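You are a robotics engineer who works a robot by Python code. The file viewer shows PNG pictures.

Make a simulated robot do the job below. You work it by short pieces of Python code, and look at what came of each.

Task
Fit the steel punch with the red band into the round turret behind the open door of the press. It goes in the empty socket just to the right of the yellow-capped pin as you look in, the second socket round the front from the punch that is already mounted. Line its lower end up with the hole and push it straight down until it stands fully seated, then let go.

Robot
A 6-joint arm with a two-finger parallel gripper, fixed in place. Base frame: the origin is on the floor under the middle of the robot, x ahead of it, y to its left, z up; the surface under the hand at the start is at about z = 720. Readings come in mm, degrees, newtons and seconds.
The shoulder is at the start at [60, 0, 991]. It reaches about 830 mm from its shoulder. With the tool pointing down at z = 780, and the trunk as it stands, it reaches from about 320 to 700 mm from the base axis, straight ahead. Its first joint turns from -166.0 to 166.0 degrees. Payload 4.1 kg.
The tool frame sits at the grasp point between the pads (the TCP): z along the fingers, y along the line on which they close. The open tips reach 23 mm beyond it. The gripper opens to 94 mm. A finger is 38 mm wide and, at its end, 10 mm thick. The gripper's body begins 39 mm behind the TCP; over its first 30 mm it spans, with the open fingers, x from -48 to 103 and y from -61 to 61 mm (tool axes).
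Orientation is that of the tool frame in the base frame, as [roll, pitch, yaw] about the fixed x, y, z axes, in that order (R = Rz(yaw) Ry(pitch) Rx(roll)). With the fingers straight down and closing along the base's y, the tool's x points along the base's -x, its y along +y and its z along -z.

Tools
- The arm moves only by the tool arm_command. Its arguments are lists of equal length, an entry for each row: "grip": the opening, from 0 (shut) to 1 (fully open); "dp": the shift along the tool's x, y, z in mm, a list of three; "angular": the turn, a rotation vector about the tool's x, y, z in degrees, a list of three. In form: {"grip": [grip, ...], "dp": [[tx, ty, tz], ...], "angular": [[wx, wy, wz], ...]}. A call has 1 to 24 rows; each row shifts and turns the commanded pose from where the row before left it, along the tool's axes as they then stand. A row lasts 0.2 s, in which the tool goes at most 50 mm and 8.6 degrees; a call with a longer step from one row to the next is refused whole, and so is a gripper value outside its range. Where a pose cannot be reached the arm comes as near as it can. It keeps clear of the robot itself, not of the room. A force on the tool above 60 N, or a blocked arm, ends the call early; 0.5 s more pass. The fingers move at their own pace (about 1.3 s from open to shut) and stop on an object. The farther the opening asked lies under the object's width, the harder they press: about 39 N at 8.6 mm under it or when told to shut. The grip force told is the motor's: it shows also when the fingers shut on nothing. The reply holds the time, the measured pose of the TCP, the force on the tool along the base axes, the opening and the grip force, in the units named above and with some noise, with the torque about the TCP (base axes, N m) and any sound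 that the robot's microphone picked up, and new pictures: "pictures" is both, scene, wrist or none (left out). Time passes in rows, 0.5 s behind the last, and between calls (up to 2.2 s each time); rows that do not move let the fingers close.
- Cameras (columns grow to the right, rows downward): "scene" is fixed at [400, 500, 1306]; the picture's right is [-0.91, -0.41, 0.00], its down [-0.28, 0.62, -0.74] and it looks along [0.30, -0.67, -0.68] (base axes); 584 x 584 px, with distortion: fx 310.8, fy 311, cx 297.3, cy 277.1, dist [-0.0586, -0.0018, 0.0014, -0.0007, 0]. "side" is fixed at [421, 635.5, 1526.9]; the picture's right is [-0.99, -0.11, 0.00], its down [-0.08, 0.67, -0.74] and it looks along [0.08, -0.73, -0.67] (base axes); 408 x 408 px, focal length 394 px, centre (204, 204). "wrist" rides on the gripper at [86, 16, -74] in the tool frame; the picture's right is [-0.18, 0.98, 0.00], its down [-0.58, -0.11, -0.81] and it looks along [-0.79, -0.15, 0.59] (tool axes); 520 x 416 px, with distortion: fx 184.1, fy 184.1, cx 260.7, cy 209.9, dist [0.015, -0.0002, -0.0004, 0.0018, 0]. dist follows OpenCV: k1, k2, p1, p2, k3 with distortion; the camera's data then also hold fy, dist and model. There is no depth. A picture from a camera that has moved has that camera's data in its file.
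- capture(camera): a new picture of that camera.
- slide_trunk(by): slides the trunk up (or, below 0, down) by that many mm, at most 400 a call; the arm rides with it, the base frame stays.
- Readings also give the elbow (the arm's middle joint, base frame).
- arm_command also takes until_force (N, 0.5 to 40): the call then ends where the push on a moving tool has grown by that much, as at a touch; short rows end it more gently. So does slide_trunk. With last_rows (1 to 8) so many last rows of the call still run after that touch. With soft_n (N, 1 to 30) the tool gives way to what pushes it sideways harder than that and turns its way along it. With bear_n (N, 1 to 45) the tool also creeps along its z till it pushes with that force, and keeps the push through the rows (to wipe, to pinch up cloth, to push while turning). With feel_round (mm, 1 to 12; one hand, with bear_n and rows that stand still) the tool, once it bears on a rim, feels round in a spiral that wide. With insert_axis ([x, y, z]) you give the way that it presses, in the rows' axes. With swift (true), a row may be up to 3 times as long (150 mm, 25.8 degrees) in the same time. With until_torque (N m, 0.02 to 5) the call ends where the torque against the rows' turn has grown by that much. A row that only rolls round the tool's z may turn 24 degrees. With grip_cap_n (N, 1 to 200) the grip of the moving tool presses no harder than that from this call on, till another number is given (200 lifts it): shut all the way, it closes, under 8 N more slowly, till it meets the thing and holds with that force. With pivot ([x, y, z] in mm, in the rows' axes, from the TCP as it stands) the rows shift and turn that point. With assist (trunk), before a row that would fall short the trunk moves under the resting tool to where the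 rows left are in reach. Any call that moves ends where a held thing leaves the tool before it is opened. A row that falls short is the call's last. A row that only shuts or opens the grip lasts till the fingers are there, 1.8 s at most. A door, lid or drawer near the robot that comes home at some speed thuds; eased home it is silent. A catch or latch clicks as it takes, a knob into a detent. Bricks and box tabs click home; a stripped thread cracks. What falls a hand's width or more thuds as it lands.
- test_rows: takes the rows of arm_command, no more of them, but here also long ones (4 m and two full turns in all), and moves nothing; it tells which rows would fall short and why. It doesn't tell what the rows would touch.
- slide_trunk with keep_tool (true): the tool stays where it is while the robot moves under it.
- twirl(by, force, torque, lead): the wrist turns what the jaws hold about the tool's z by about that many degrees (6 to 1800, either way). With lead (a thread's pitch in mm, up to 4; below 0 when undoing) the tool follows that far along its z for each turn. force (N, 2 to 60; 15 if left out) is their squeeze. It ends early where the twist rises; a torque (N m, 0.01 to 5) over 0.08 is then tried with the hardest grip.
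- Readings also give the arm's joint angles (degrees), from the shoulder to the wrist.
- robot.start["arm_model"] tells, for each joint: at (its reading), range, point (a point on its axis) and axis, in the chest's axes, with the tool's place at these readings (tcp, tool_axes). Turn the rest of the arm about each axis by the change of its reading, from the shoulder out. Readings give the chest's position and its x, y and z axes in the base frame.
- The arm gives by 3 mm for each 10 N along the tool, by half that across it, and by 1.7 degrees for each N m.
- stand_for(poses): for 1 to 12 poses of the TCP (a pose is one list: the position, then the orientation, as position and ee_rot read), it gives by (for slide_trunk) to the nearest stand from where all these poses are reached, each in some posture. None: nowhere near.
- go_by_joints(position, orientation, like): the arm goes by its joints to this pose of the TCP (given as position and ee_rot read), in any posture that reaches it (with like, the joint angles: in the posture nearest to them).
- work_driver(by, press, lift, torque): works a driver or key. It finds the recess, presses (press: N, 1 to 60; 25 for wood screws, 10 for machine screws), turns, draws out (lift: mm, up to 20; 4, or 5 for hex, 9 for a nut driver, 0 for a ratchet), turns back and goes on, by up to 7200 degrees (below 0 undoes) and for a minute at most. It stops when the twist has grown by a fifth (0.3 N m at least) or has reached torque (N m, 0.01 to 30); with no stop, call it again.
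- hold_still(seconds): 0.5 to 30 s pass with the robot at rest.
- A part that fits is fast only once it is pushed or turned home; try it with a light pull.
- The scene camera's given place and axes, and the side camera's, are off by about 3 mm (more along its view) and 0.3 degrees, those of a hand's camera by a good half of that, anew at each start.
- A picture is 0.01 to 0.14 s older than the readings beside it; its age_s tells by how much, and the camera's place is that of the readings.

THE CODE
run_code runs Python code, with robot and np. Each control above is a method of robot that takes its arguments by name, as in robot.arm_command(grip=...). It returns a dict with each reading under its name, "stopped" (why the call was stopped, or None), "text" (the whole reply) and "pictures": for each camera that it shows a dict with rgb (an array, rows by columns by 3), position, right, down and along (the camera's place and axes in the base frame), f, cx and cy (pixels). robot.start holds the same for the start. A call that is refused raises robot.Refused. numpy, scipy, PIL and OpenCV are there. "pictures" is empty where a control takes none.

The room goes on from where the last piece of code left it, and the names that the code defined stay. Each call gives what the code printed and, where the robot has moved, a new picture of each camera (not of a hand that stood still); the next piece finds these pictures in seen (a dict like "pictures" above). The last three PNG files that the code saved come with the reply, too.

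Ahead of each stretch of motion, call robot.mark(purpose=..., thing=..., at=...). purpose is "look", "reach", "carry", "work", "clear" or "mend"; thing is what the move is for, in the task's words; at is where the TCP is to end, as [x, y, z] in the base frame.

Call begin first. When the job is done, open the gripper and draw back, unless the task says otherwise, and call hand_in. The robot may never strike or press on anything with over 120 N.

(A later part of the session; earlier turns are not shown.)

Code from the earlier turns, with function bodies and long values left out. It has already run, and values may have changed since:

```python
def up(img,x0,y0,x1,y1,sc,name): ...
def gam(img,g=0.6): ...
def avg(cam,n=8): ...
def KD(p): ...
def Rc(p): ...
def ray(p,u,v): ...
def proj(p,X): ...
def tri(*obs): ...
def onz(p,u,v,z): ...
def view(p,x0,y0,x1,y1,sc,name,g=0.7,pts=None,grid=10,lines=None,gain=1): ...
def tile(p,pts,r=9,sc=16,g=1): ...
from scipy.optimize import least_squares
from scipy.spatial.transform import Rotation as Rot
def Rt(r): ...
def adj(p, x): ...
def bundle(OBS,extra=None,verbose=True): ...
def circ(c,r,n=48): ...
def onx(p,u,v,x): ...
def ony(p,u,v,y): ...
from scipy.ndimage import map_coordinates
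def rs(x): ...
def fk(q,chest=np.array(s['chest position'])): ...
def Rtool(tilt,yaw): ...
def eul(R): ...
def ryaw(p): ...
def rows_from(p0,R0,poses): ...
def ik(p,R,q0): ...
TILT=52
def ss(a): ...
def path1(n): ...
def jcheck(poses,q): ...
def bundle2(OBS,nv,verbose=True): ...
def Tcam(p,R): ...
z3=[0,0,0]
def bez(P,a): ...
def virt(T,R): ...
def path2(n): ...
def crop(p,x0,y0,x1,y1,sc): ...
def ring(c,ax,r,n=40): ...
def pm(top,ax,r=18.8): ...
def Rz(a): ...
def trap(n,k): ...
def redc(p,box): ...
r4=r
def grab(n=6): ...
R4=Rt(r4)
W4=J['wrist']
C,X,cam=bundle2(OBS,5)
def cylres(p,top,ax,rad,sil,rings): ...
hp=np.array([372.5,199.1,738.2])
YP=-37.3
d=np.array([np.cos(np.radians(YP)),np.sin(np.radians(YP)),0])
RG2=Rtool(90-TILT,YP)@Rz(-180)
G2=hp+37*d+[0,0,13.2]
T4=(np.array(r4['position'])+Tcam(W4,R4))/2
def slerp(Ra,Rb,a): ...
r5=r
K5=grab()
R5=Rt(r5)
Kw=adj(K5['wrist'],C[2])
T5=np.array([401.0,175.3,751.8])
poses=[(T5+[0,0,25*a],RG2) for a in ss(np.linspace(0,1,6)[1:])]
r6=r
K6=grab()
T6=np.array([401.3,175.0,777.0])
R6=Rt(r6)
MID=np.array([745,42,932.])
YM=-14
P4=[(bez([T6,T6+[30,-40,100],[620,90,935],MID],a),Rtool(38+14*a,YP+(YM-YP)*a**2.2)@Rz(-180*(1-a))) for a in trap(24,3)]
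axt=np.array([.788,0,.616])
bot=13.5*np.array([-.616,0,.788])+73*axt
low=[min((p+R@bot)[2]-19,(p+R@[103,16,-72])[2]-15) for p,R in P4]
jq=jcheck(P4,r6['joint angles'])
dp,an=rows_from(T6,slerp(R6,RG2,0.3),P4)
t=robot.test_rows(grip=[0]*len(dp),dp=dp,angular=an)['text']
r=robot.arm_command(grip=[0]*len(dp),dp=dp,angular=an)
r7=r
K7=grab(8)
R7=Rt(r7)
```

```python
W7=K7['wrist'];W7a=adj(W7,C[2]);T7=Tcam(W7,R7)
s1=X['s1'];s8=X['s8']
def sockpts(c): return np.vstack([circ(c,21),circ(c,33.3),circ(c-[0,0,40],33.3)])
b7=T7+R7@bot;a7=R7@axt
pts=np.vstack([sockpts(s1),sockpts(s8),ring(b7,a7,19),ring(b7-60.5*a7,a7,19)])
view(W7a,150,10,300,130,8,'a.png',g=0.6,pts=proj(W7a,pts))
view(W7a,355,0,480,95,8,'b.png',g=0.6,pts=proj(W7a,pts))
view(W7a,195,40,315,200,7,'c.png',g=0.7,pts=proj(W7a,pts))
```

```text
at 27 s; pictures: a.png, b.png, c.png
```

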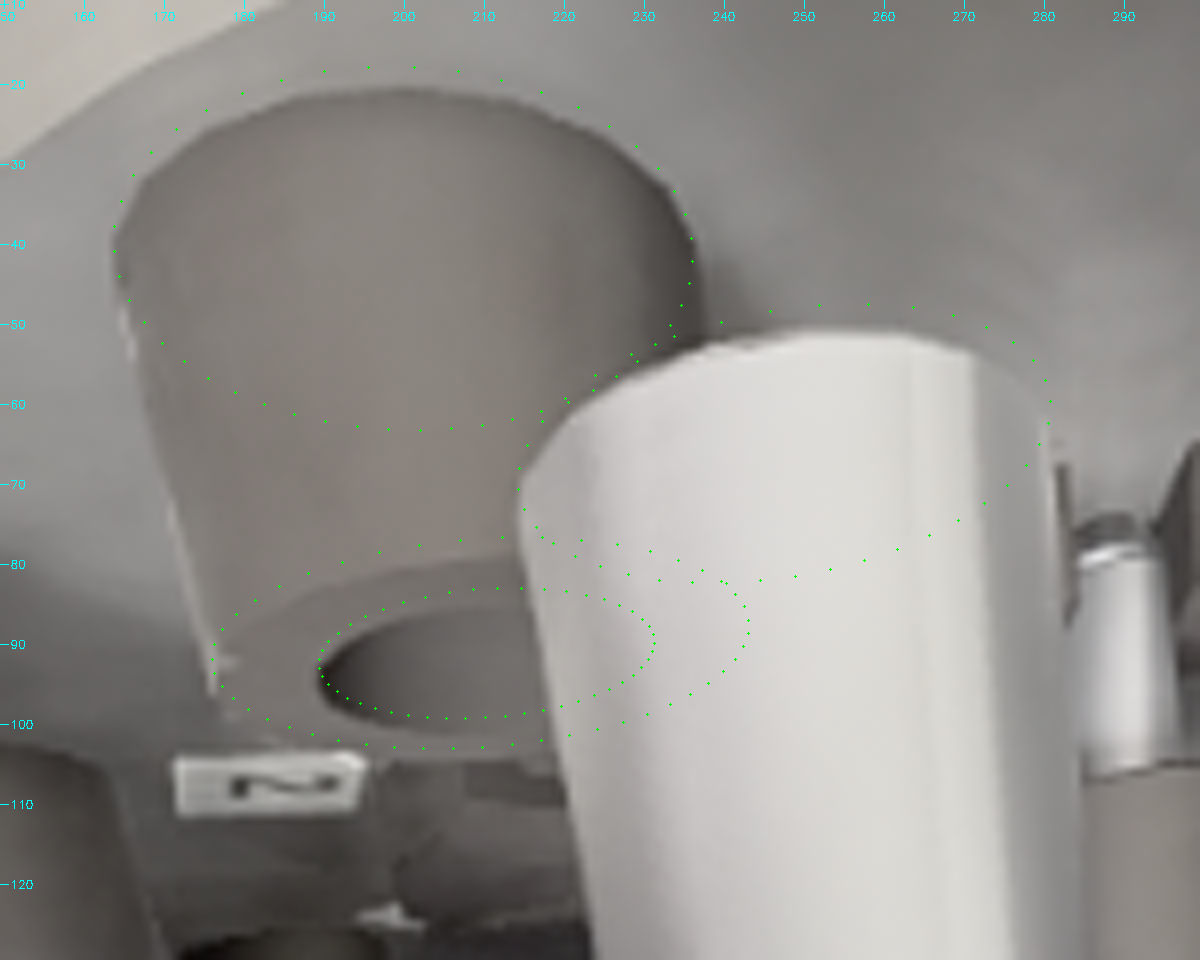

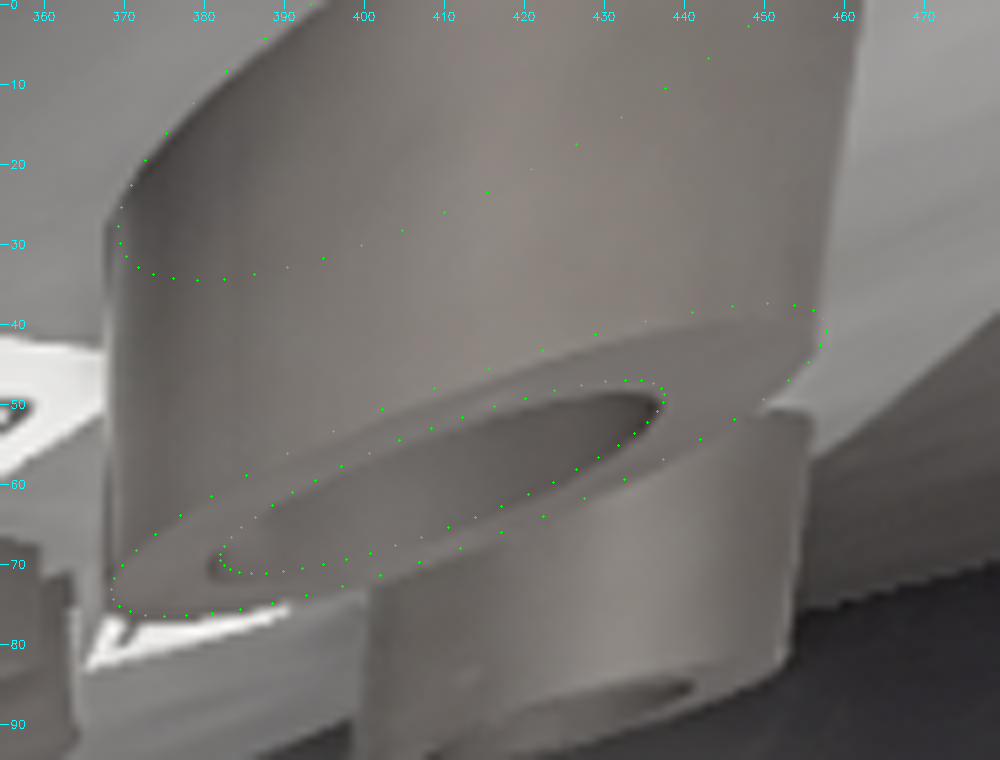

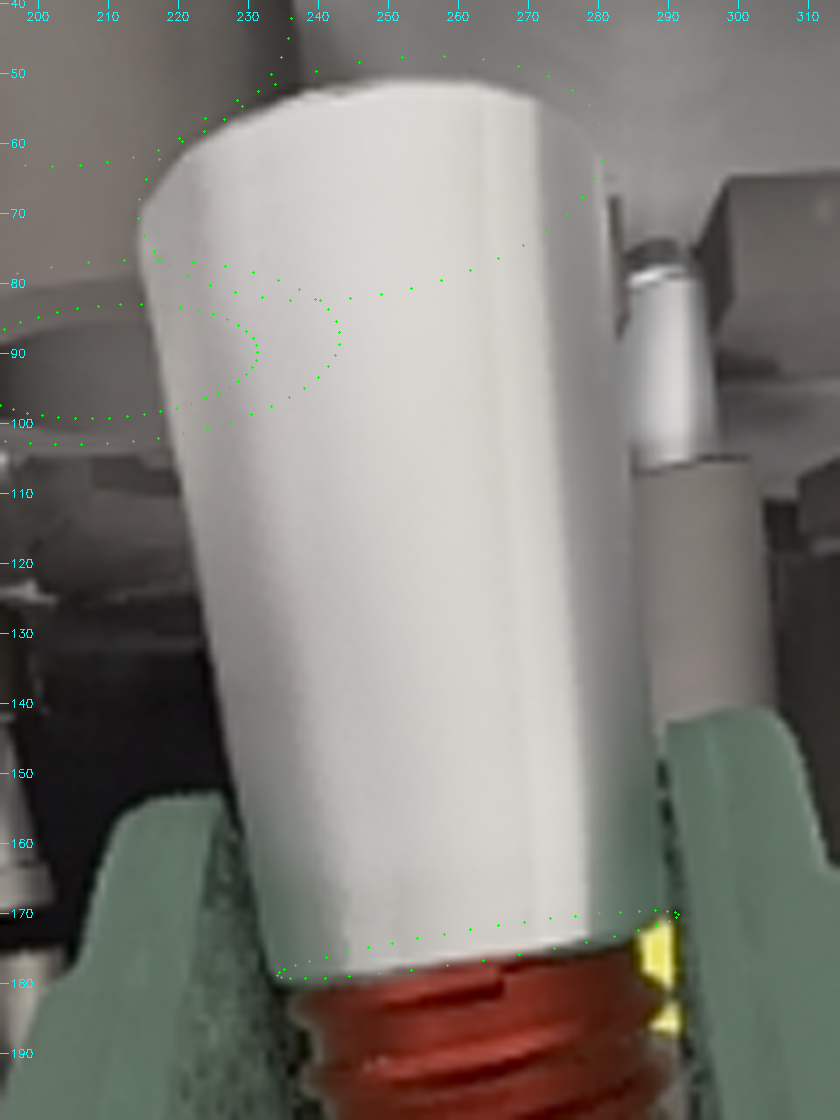

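```python
from scipy.ndimage import gaussian_filter
def snap(p,u,v,nx,ny,rng=1.5):
    g=gaussian_filter(p['f32'].mean(2)**0.6,0.5);n=np.array([nx,ny],float);n/=np.linalg.norm(n)
    t=np.arange(-rng,rng+.01,.1);tt=np.array([-n[1],n[0]])
    f=lambda s:np.mean([map_coordinates(g,[v+(t+s)*n[1]+k*tt[1],u+(t+s)*n[0]+k*tt[0]],order=3) for k in(-1,0,1)],0)
    i=np.abs(f(.4)-f(-.4)).argmax();return (u+t[i]*n[0],v+t[i]*n[1])
sn=lambda L:[snap(W7,*a) for a in L]
h1=sn([(189.3,94.5,1,0),(194,89.4,.5,1),(202,86.8,.2,1),(211,85.2,0,1),(193,99.2,-.5,1),(200,100.7,0,1),(208,100.8,0,1),(215,100.2,0,1)])
b1=sn([(165,35.5,1,.5),(171,29,1,1),(181,24,.4,1),(193,21,.1,1),(207,21,-.1,1),(220,24,-.4,1),(229,29.5,-1,1),(235,37,1,-.4)])
e1=sn([(164.2,44,1,-.2),(167.3,59,1,-.2),(169.3,68,1,-.2),(237.4,46,1,-.1)])
h8=sn([(437,50,1,0),(428,48.7,0,1),(415,51.7,.3,1),(400,57.3,.4,1),(388,64,.5,1),(380.6,70.3,1,0),(390,71.7,0,1),(405,68,.3,1),(420,62,.4,1),(431,56,.6,1)])
b8=sn([(372,20,1,.7),(380,11.5,1,1),(390,3.5,.7,1)])
e8=sn([(367.6,30,1,0),(461.7,5,1,.1),(459.7,20,1,.1),(457.6,36,1,.1)])
up_=np.array([0,0,1.])
def f(x):
    c1,c8=x[:3],x[3:6];ri,ro,h=x[6:9];r=[]
    for c,hh,bb,ee in((c1,h1,b1,e1),(c8,h8,b8,e8)):
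        for ps,cc,rr in((hh,c,ri),(bb,c-h*up_,ro)):
            q=proj(W7a,circ(cc,rr,720));tg=np.roll(q,-1,0)-np.roll(q,1,0);nn=np.c_[tg[:,1],-tg[:,0]];nn/=np.linalg.norm(nn,axis=1)[:,None]
            for pnt in ps:
                i=np.linalg.norm(q-pnt,axis=1).argmin();r.append((pnt-q[i])@nn[i])
        r+=list(cylres(W7a,c,up_,ro,ee,[]))
    return np.r_[np.array(r)/.3,(np.linalg.norm(c1-c8)-199.2)/.8,(c1[2]-c8[2])/1.]
so=least_squares(f,np.r_[s1,s8,21,33.3,40],diff_step=1e-5);print(so.x.round(2),(so.fun*.3).round(1),np.sqrt(np.diag(np.linalg.inv(so.jac.T@so.jac))).round(2))
S1=so.x[:3];SK=so.x
psil=sn([(214.7,77,1,-.2),(218.5,100,1,-.2),(222,120,1,-.2),(225.3,140,1,-.2),(227,150,1,-.2),(281.3,72,1,-.1),(282.2,83,1,-.1),(285.5,115,1,-.1),(287.3,135,1,-.1)])
pend=sn([(218,64,1,1),(226,57.5,.6,1),(235,53.7,.3,1),(247,51.4,.1,1),(258,50.8,0,1),(267,52.2,-.3,1)])
pmid=sn([(242,179.4,0,1),(252,178.3,0,1),(262,177.2,0,1),(274,175.3,0,1),(282,173.9,0,1)])
def pf(x,rad=19):
    ax=R7@np.array([np.sin(np.radians(x[3])),np.radians(x[4]),np.cos(np.radians(x[3]))]);ax/=np.linalg.norm(ax)
    return np.r_[cylres(W7a,T7+R7@x[:3],ax,rad,psil,[(0,pend),(-60.3,pmid)])/.15,(x[3]-52)/1]
so=least_squares(pf,np.r_[bot,52,0]);print(bot,so.x.round(2),(so.fun*.15).round(2))
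PB=so.x;print('punch bottom',T7+R7@PB[:3],'axis',R7@np.array([np.sin(np.radians(PB[3])),np.radians(PB[4]),np.cos(np.radians(PB[3]))]))
```

```text
[825.79 -31.27 839.15 901.39 153.02 839.27  21.53  33.8   39.85] [ 0.1  0.1  0.   0.4 -0.1  0.2 -0.1  0.5  0.1 -0.  -0.  -0.1 -0.   0.  -0.   0.2  0.   0.1 -0.1  0.2 -0.2  0.1  0.1  0.  -0.2 -0.  -0.2  0.3  0.  -0.2  0.1
  0.1  0.   0.2  0.1 -0.1 -0.2 -0.  -0. ] [0.89 0.55 0.38 1.09 0.3  0.31 0.15 0.18 0.22]
[49.208  0.    55.606] [47.01 -0.65 56.24 48.64 -0.05] [ 0.4   0.25  0.02  0.09  0.03  0.47  0.37 -0.26  0.32  0.01  0.07  0.08 -0.37 -0.17 -0.09 -0.35  0.45  0.29  0.34 -0.27 -0.5 ]
punch bottom [756.77525566  37.74611978 861.1021528 ] axis [ 0.05336186 -0.01418411 -0.99847486]
at 27 s; pictures: none, as the robot has not moved
```

```python
def pf(x,rad,sg):
    ax=R7@np.array([np.sin(np.radians(x[3])),np.radians(x[4]),np.cos(np.radians(x[3]))]);ax/=np.linalg.norm(ax)
    return np.r_[cylres(W7a,T7+R7@x[:3],ax,rad,psil,[(0,pend),(-x[5],pmid)])/.15,(x[3]-52)/sg]
for rad in(19,19.2):
  for sg in(.3,10):
    so=least_squares(pf,np.r_[bot,52,0,60],args=(rad,sg));print(rad,sg,so.x.round(2),np.abs(so.fun*.15).max().round(2),(T7+R7@so.x[:3]).round(1))
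k5=K5['wrist']
print(np.array([np.subtract(snap(k5,u,v,0,1),(u,v))[1] for u,v in pmid]).round(1),np.array([np.subtract(snap(k5,u,v,1,0),(u,v))[0] for u,v in psil]).round(1))
print('from table:',R5.T@(hp+110*d-Tcam(k5,R5)))
```

```text
19 0.3 [48.18 -0.35 54.13 51.65  0.32 58.9 ] 0.55 [754.5  38.6 861.5]
19 10 [47.34 -0.49 54.68 48.93 -0.07 59.3 ] 0.48 [755.4  38.3 861.8]
19.2 0.3 [47.79 -0.5  55.47 51.64  0.32 59.52] 0.56 [755.8  38.2 861. ]
19.2 10 [46.94 -0.64 56.03 48.93 -0.07 59.93] 0.48 [756.7  37.8 861.3]
[0.1 1.5 0.1 0.  0. ] [ 0.  -0.1 -0.1  0.3  0.   0.   0.   1.  -0.1]
from table: [47.73909477 -1.34982473 56.7471008 ]
at 27 s; pictures: none, as the robot has not moved
```

```python
botT=np.array([47.8,-0.7,55.8]);RS=Rtool(51.8,-14)
TG=S1+[0,0,7]-RS@botT;Tn=(T7+np.array(r7['position']))/2;print(TG)
poses=[(bez([Tn,TG+[-6,6,12],TG],a),RS) for a in ss(np.linspace(0,1,10)[1:])]
dp_,an_=rows_from(Tn,RS,poses+[(TG-[0,0,55],RS)]);t=robot.test_rows(grip=[0]*len(dp_),dp=dp_,angular=an_)['text'];print(t,jcheck(poses+[(TG-[0,0,50],RS)],r7['joint angles'])[-2:].round())
assert 'every row' in t
dp,an=rows_from(Tn,RS,poses)
robot.mark(purpose='carry',thing='steel punch with the red band',at=TG.round(1).tolist())
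r=robot.arm_command(grip=[0]*(len(dp)+2),dp=dp+[z3]*2,angular=an+[z3]*2)
print(r['text']);r8=r
K8=grab(8);R8=Rt(r8);W8=K8['wrist'];T8=Tcam(W8,R8);print(T8)
W8a=adj(W8,C[2]);b8_=T8+R8@botT;print(b8_)
view(W8a,160,0,340,130,7,'a.png',g=0.6,pts=proj(W8a,np.vstack([circ(S1,21.5),circ(S1,33.8),ring(b8_,R8@axt,19)])))
```

```text
[812.09058275 -27.13741223 918.22303939]
every row is in reach [[ -1.  61.   0.  51. -35.  20.  42.]
 [ -1.  66.   0.  51. -43.  17.  51.]]
time: 30.0
position: [812.9, -27.8, 917.1]
ee_rot: [180.0, 51.8, 166.0]
wrist_force: [0.3, 0.9, -7.6]
mean force: [0.3, -0.05, -7.58]
moment: [0.04, 0.07, -0.04]
gripper_width: 37.6
finger_force: 39.2
joint angles: [-0.5, 61.3, 0.0, 50.9, -34.6, 20.2, 42.1]
elbow: [350.7, 4.4, 1107.7]
joints allow a turn about the tool's z of: [130.0, -210.0]
trunk travel left (down, up): [-421.0, 169.0]
chest position: [1.6, 0.6, 1003.4]
chest axes: [[1.0, 0.0, -0.0012], [0.0, 1.0, -0.0005], [0.0012, 0.0005, 1.0]]
[812.65861094 -27.65947651 916.62147156]
[826.35565835 -31.79596353 844.5503236 ]
at 30 s; pictures: scene, wrist, side, a.png
```

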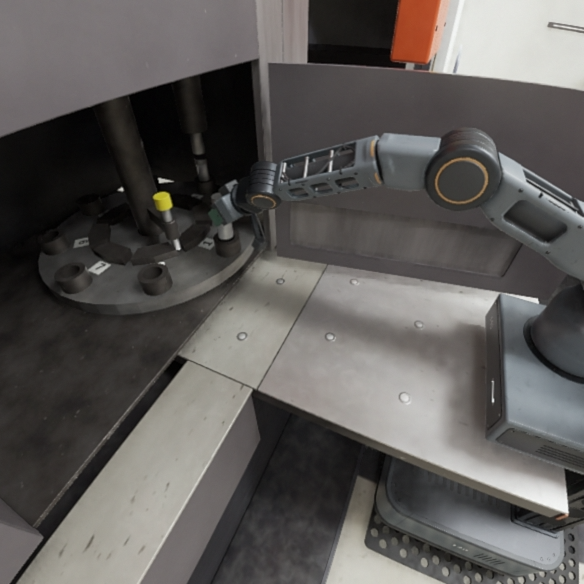

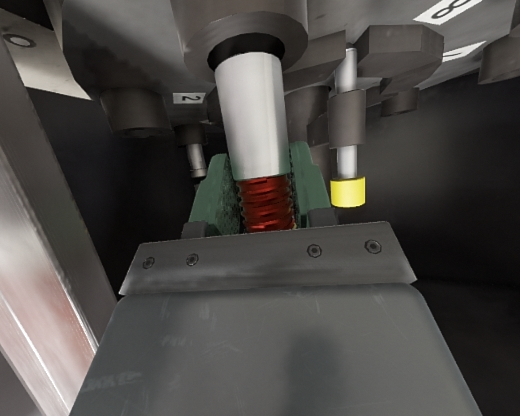

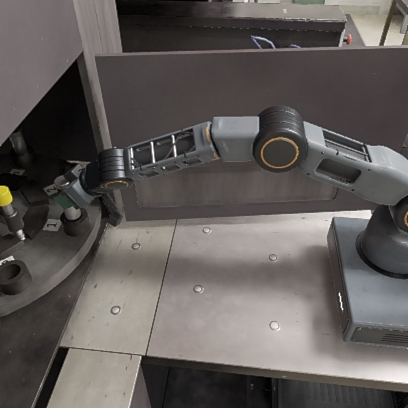

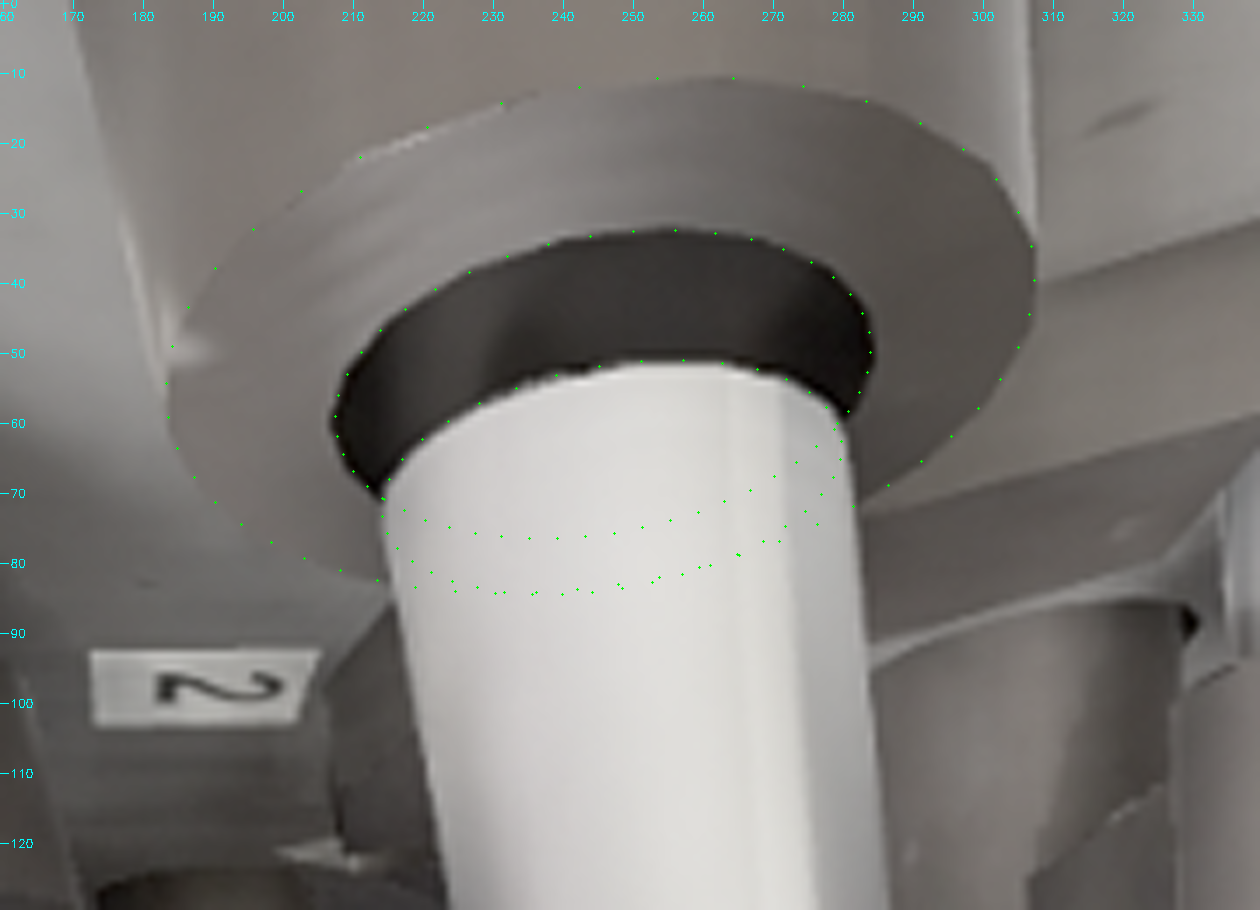

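```python
END=T8+[-0.4,0.4,-47]
robot.mark(purpose='work',thing='steel punch with the red band',at=END.round(1).tolist())
poses=[(T8+[-0.4,0.4,-z],R8) for z in np.linspace(0,47,15)[1:]]
dp,an=rows_from(T8,R8,poses)
r=robot.arm_command(grip=[0]*len(dp),dp=dp,angular=an,until_force=7)
print(r['text']);r9=r
K9=grab(8);R9=Rt(r9);W9=K9['wrist'];T9=Tcam(W9,R9);print(T9,T9+R9@botT)
W9a=adj(W9,C[2])
view(W9a,160,30,360,250,5,'a.png',g=0.6,pts=proj(W9a,np.vstack([circ(S1,21.5),circ(S1,33.8),ring(T9+R9@(botT-59.5*axt),R9@axt,19)])))
view(K9['side'],35,165,115,245,12,'b.png');view(K9['scene'],190,180,270,265,12,'c.png')
```

```text
time: 33.5
position: [812.2, -26.9, 875.7]
ee_rot: [-179.9, 52.1, 166.0]
wrist_force: [0.1, -1.4, -3.7]
moment: [-0.1, 0.02, -0.04]
gripper_width: 37.6
finger_force: 39.2
joint angles: [-0.6, 65.0, 0.0, 51.2, -43.0, 17.0, 50.8]
elbow: [358.6, 3.6, 1090.6]
joints allow a turn about the tool's z of: [120.0, -220.0]
trunk travel left (down, up): [-421.0, 169.0]
chest position: [1.2, 0.5, 1003.4]
chest axes: [[1.0, -0.0002, -0.0007], [0.0002, 1.0, -0.0003], [0.0007, 0.0003, 1.0]]
stopped in row 14: the force on the tool changed by as much as was asked; the commanded pose now lies on the row's line, as far along as the tool got
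[812.29356109 -26.95140803 875.62134979] [826.33201025 -31.27338573 803.62681907]
at 34 s; pictures: scene, wrist, side, a.png, b.png, c.png
```

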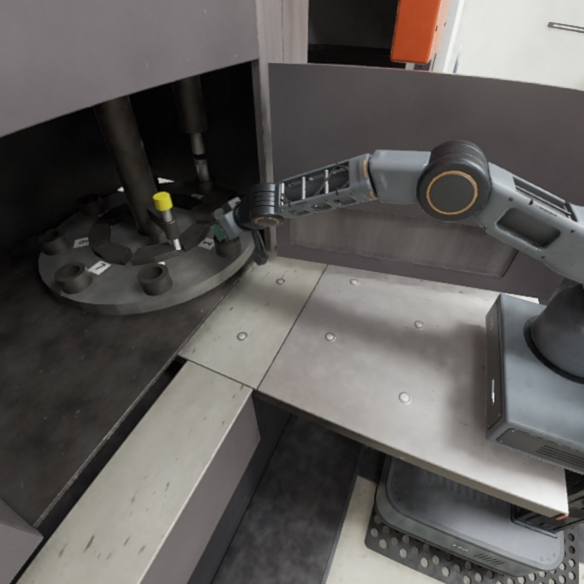

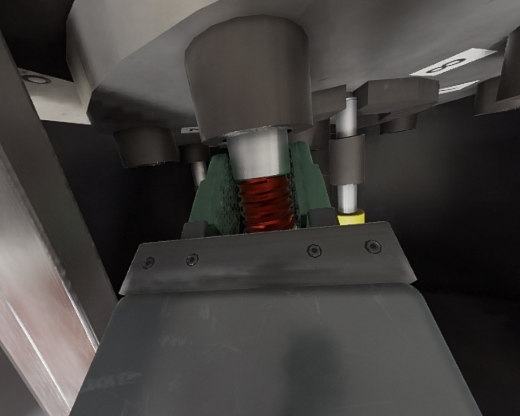

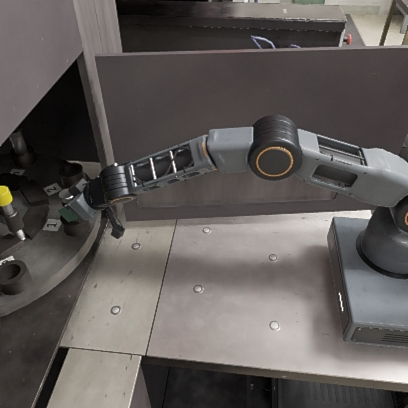

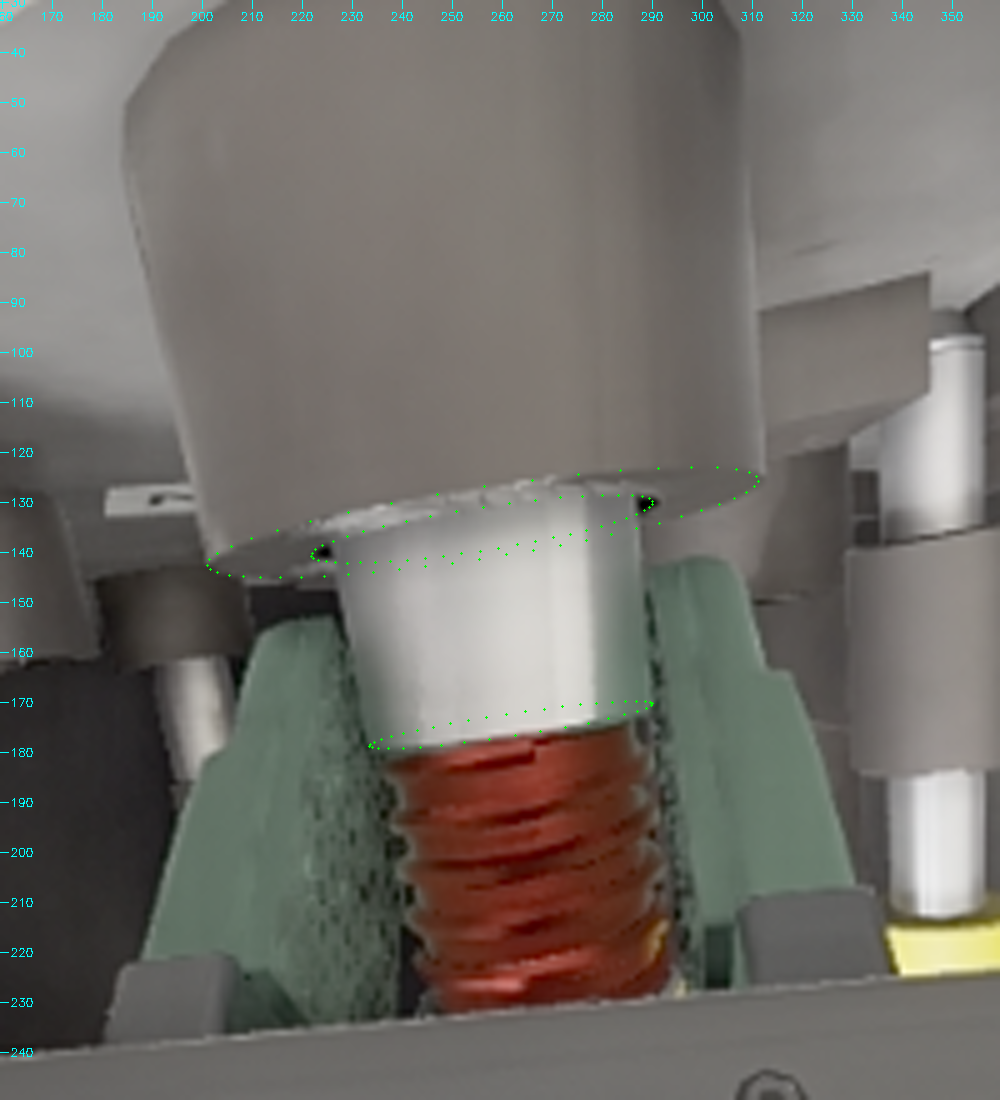

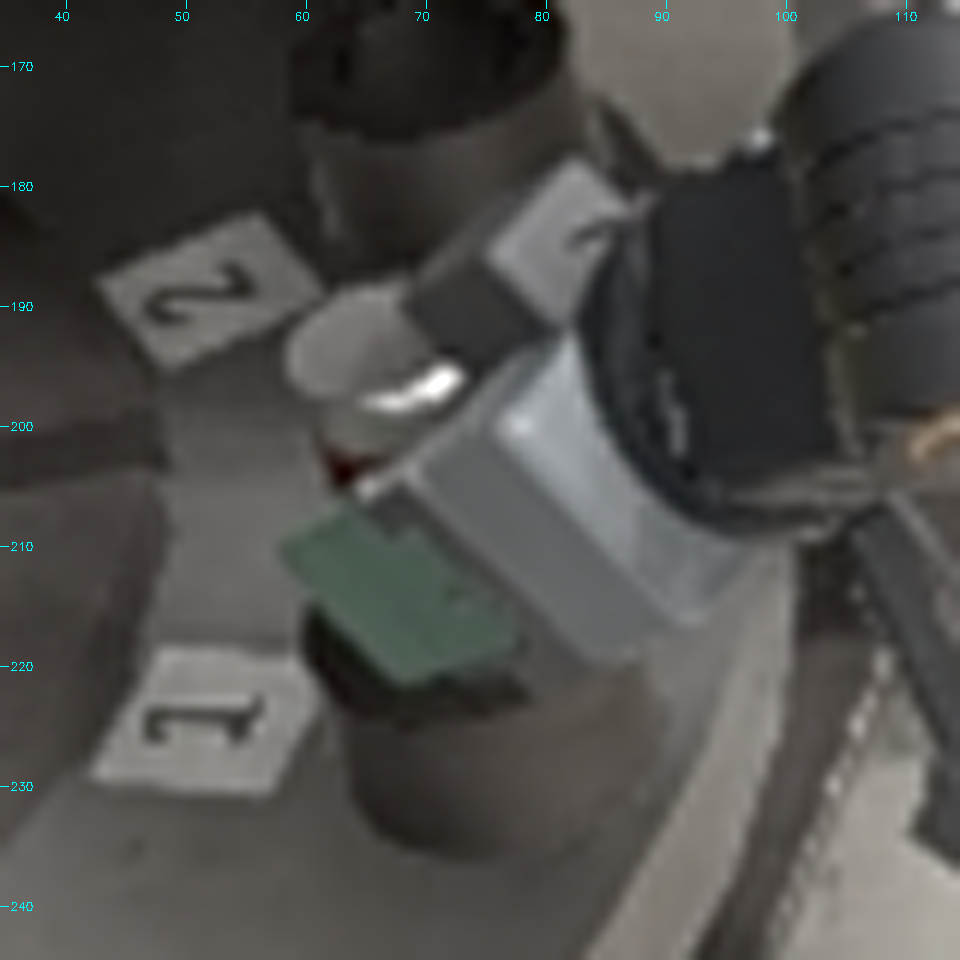

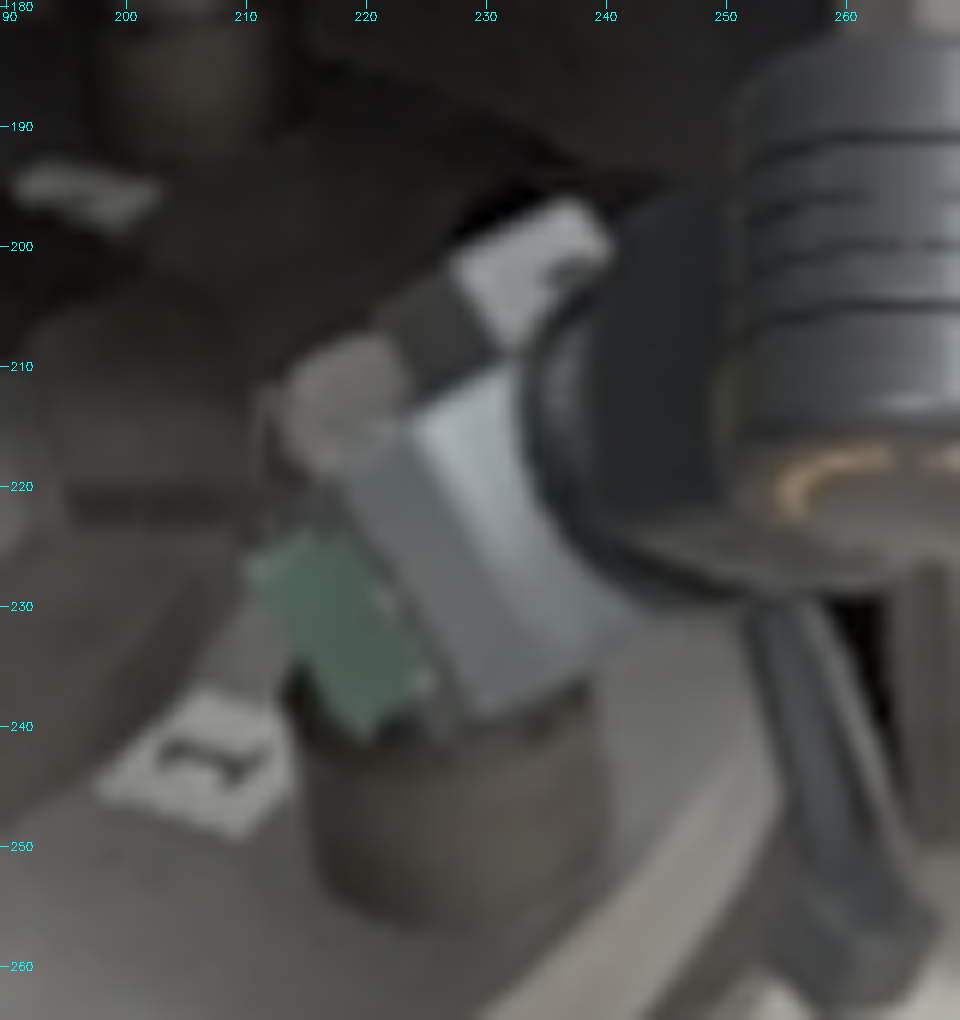

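```python
robot.mark(purpose='work',thing='steel punch with the red band',at=(T9-[0,0,2]).round(1).tolist())
poses=[(T9-[0,0,z],R9) for z in np.linspace(0,7,8)[1:]]
dp,an=rows_from(T9,R9,poses)
r=robot.arm_command(grip=[0]*len(dp),dp=dp,angular=an,until_force=24)
print(r['text']);r10=r
K10=grab(8);R10=Rt(r10);W10=K10['wrist'];T10=Tcam(W10,R10);print(T10,T10+R10@botT)
view(W10,160,30,360,250,5,'a.png',g=0.6,pts=proj(W9a,np.vstack([circ(S1,21.5),circ(S1,33.8),ring(T9+R9@(botT-59.5*axt),R9@axt,19)])))
```

```text
time: 35.4
position: [812.2, -26.8, 875.6]
ee_rot: [-179.9, 52.5, 166.1]
wrist_force: [-2.6, -0.9, 7.4]
moment: [-0.08, 0.11, 0.01]
gripper_width: 37.6
finger_force: 38.8
joint angles: [-0.6, 65.5, 0.0, 50.7, -43.4, 16.9, 51.1]
elbow: [359.8, 0.4, 1086.8]
joints allow a turn about the tool's z of: [120.0, -220.0]
trunk travel left (down, up): [-421.0, 169.0]
chest position: [-1.4, 0.6, 1001.4]
chest axes: [[1.0, -0.0003, 0.0009], [0.0003, 1.0, -0.0005], [-0.0009, 0.0005, 1.0]]
[812.91309285 -26.83158661 875.39710995] [827.44661123 -31.24971179 803.50672802]
at 35 s; pictures: scene, wrist, side, a.png
```

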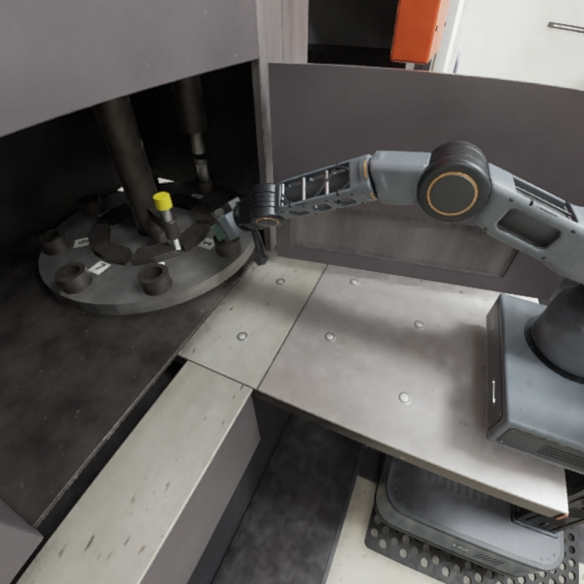

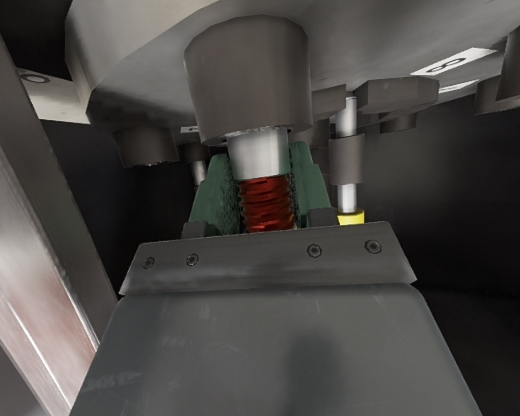

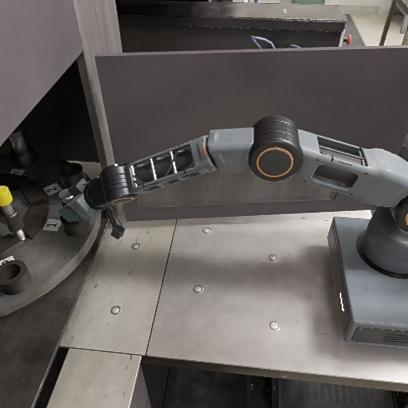

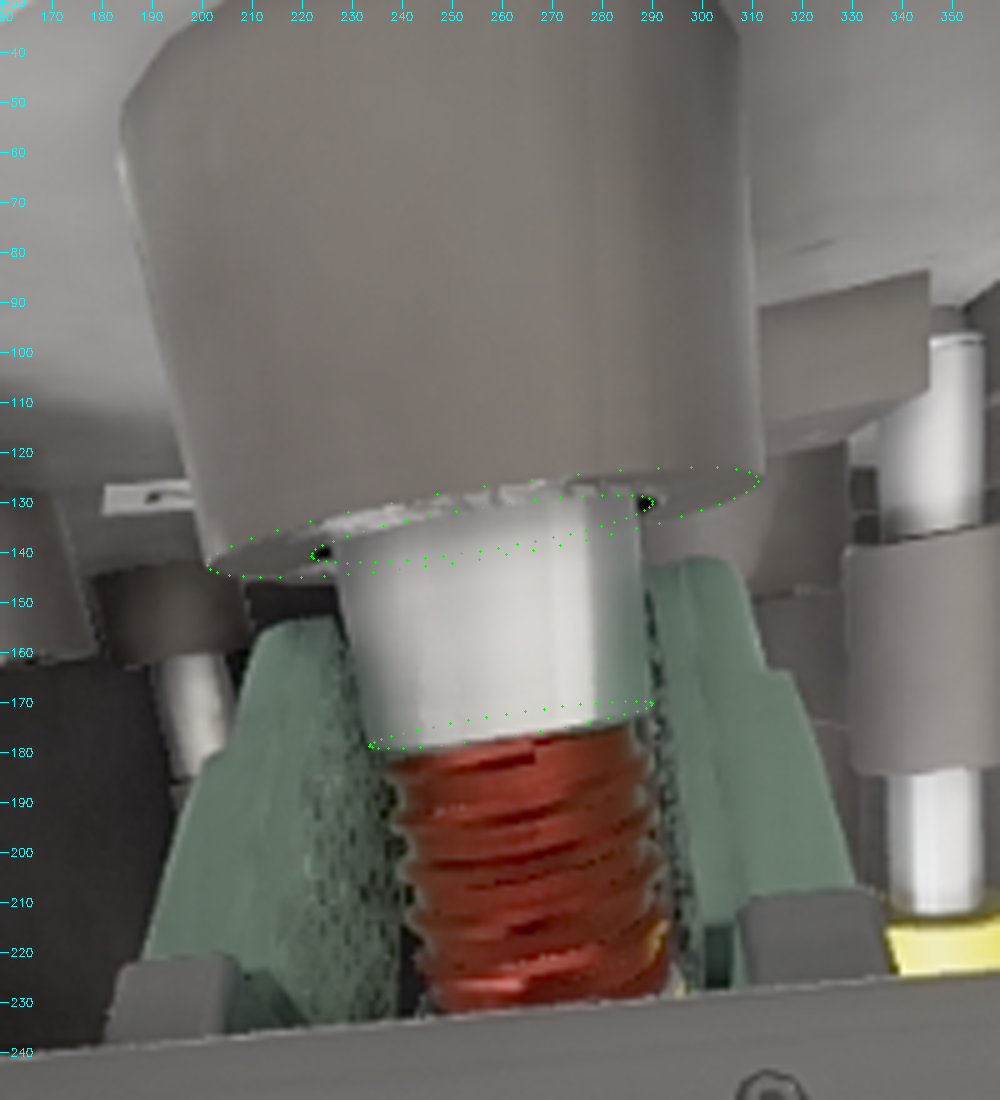

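```python
poses=[(T10+[-z*0.06,0,-z],R10) for z in np.linspace(0,14,9)[1:]]
dp,an=rows_from(T10,R10,poses)
r=robot.arm_command(grip=[0]*(len(dp)+2),dp=dp+[z3]*2,angular=an+[z3]*2,until_force=28)
print(r['text']);r11=r
K11=grab(8);R11=Rt(r11);W11=K11['wrist'];T11=Tcam(W11,R11);print(T11,T11+R11@botT)
view(W11,160,30,360,250,5,'a.png',g=0.6,pts=proj(W9a,np.vstack([circ(S1,21.5),circ(S1,33.8),ring(T9+R9@(botT-59.5*axt),R9@axt,19)])))
c3=np.array([1086,-291.5,839.2])
view(W7a,160,110,230,200,12,'b.png',g=0.5,pts=proj(W7a,np.vstack([circ(c3,33.8),circ(c3+[0,0,74.4],19)])))
```

```text
time: 37.6
position: [812.9, -27.5, 875.5]
ee_rot: [179.8, 53.8, 166.0]
wrist_force: [-4.3, -1.7, 27.2]
mean force: [-2.47, -0.98, 26.43]
moment: [-0.24, -0.26, -0.03]
gripper_width: 37.4
finger_force: 38.4
joint angles: [-0.6, 65.7, 0.0, 51.2, -48.7, 15.5, 56.4]
elbow: [360.1, 3.5, 1088.0]
joints allow a turn about the tool's z of: [120.0, -220.0]
trunk travel left (down, up): [-421.0, 169.0]
chest position: [-3.5, 0.3, 1002.7]
chest axes: [[1.0, 0.0001, 0.0031], [-0.0001, 1.0, -0.0004], [-0.0031, 0.0004, 1.0]]
[812.45975686 -27.3189162  874.86104813] [828.63765965 -31.87320432 803.33130661]
at 38 s; pictures: scene, wrist, side, a.png, b.png
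```

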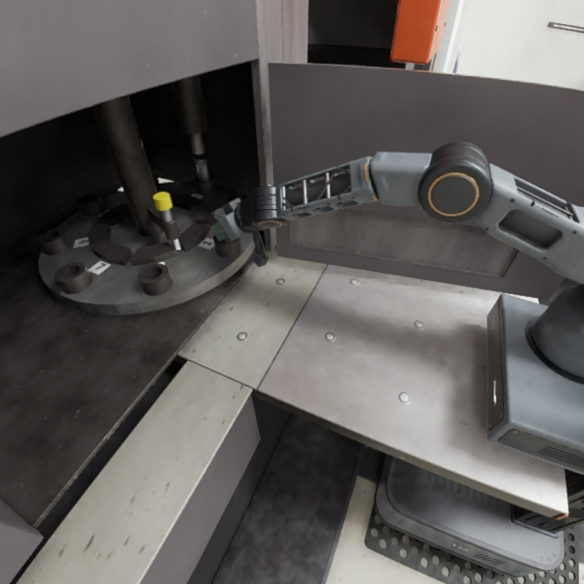

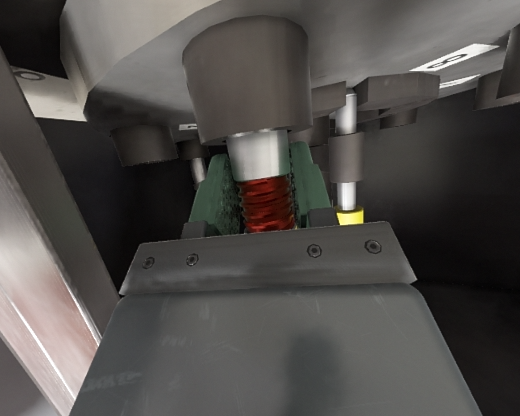

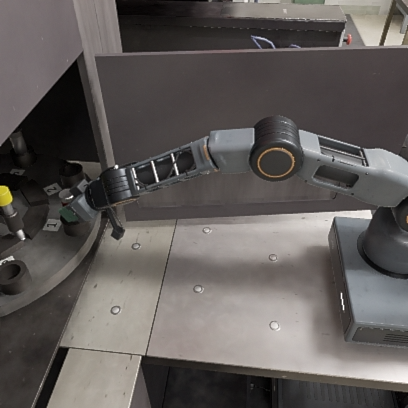

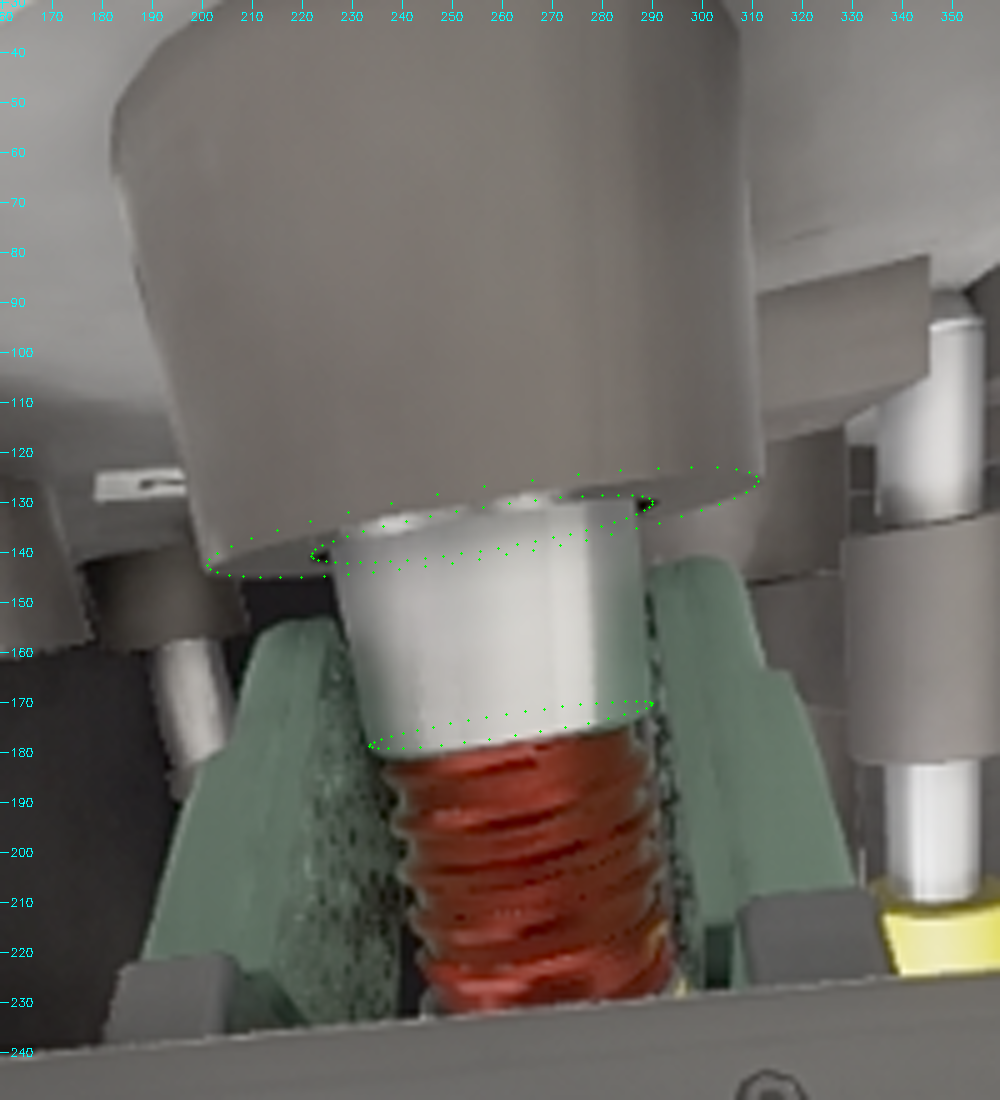

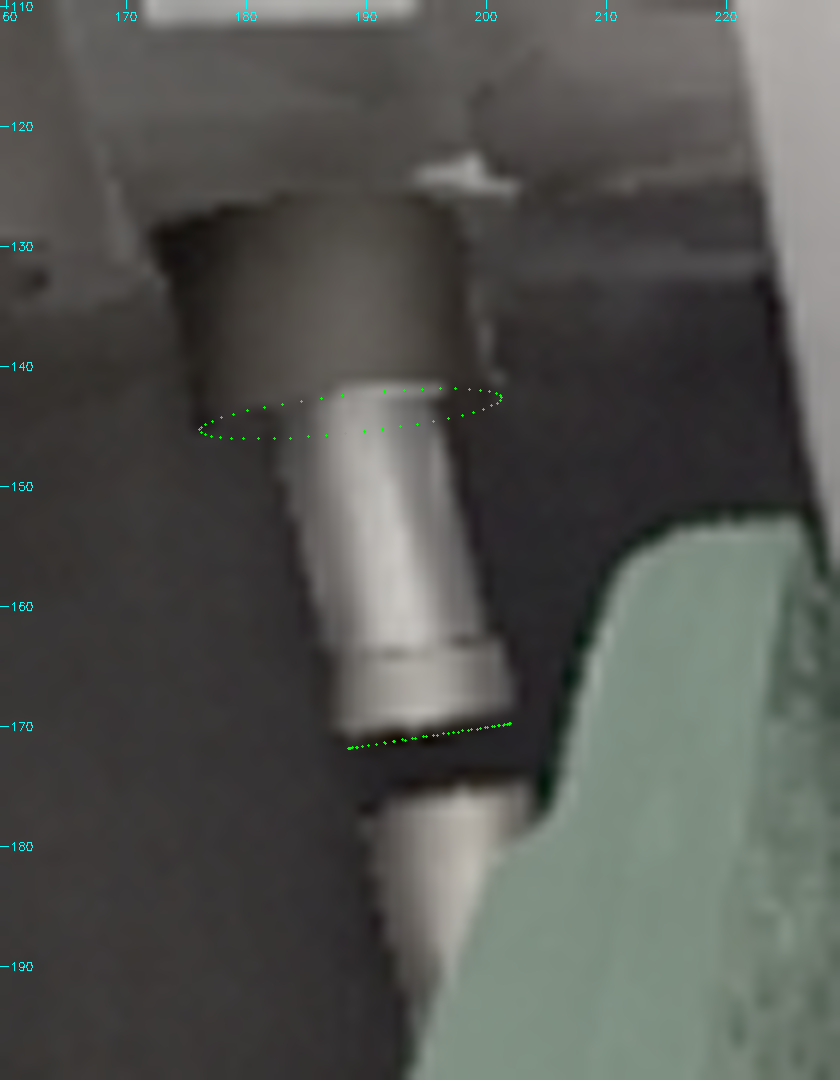

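```python
OUT=np.array([640,16,1000.])
robot.mark(purpose='clear',thing='steel punch with the red band',at=OUT.tolist())
poses=[(T9+a*np.array([0.84,0,18.8]),R9) for a in ss(np.linspace(0,1,5)[1:])]
dp,an=rows_from(T9,R9,poses)
r=robot.arm_command(grip=[0]*len(dp),dp=dp,angular=an)
print(r['text']);r12=r
assert abs(r['wrist_force'][2])<7
Tn=np.array(r['position'])
poses=[(bez([Tn,Tn-110*RS[:,2],OUT],a),RS) for a in ss(np.linspace(0,1,12)[1:])]
print(jcheck(poses,r['joint angles']).round()[::2])
dp,an=rows_from(Tn,RS,poses);dp=[z3]*2+dp;an=[z3]*2+an
t=robot.test_rows(grip=[.75]*len(dp),dp=dp,angular=an)['text'];print(t);assert 'every row' in t
r=robot.arm_command(grip=[.75]*len(dp),dp=dp,angular=an)
print(r['text']);r13=r
Z=grab(8)
pts=np.vstack([circ(S1,33.8),circ(S1+[0,0,74.4],19)])
Zw=adj(Z['wrist'],C[2]);pp=proj(Zw,pts);c=pp.mean(0).astype(int)
view(Zw,c[0]-70,max(0,c[1]-80),c[0]+70,c[1]+60,7,'a.png',g=0.6,pts=pp)
pts=np.vstack([circ(X['s1'],33.8),circ(X['s1']+[0,0,74.4],19)])
view(Z['side'],35,165,115,245,12,'b.png',pts=proj(adj(Z['side'],C[1]),pts));view(Z['scene'],190,180,270,265,12,'c.png',pts=proj(adj(Z['scene'],C[0]),pts))
```

```text
time: 38.7
position: [813.3, -27.4, 875.8]
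ee_rot: [179.9, 52.3, 166.0]
wrist_force: [0.0, -1.9, 0.0]
moment: [-0.06, -0.15, 0.0]
gripper_width: 37.4
finger_force: 38.8
joint angles: [-0.6, 65.1, 0.0, 51.2, -43.6, 16.7, 51.4]
elbow: [357.7, 3.0, 1091.8]
joints allow a turn about the tool's z of: [120.0, -220.0]
trunk travel left (down, up): [-421.0, 169.0]
chest position: [0.7, 0.5, 1001.9]
chest axes: [[1.0, -0.0001, -0.0003], [0.0001, 1.0, -0.0004], [0.0003, 0.0004, 1.0]]
[[ -1.  65.   0.  51. -44.  17.  51.]
 [ -1.  60.   0.  58. -48.  16.  56.]
 [ -2.  50.   0.  72. -61.  14.  70.]
 [ -3.  39.   0.  86. -72.  14.  82.]
 [ -5.  29.   0.  96. -76.  15.  87.]
 [ -6.  23.   0. 102. -75.  16.  88.]]
every row is in reach
time: 44.2
position: [639.3, 18.7, 995.3]
ee_rot: [180.0, 52.1, 166.1]
wrist_force: [0.1, 0.5, -0.9]
moment: [-0.02, -0.01, -0.01]
gripper_width: 70.3
finger_force: 0.0
joint angles: [-6.6, 22.8, 0.0, 103.9, -79.3, 16.3, 91.9]
elbow: [214.2, 18.3, 1266.2]
joints allow a turn about the tool's z of: [80.0, -260.0]
trunk travel left (down, up): [-421.0, 169.0]
chest position: [0.5, 0.7, 1002.1]
chest axes: [[1.0, 0.0, -0.0002], [0.0, 1.0, -0.0006], [0.0002, 0.0006, 1.0]]
at 44 s; pictures: scene, wrist, side, a.png, b.png, c.png
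```

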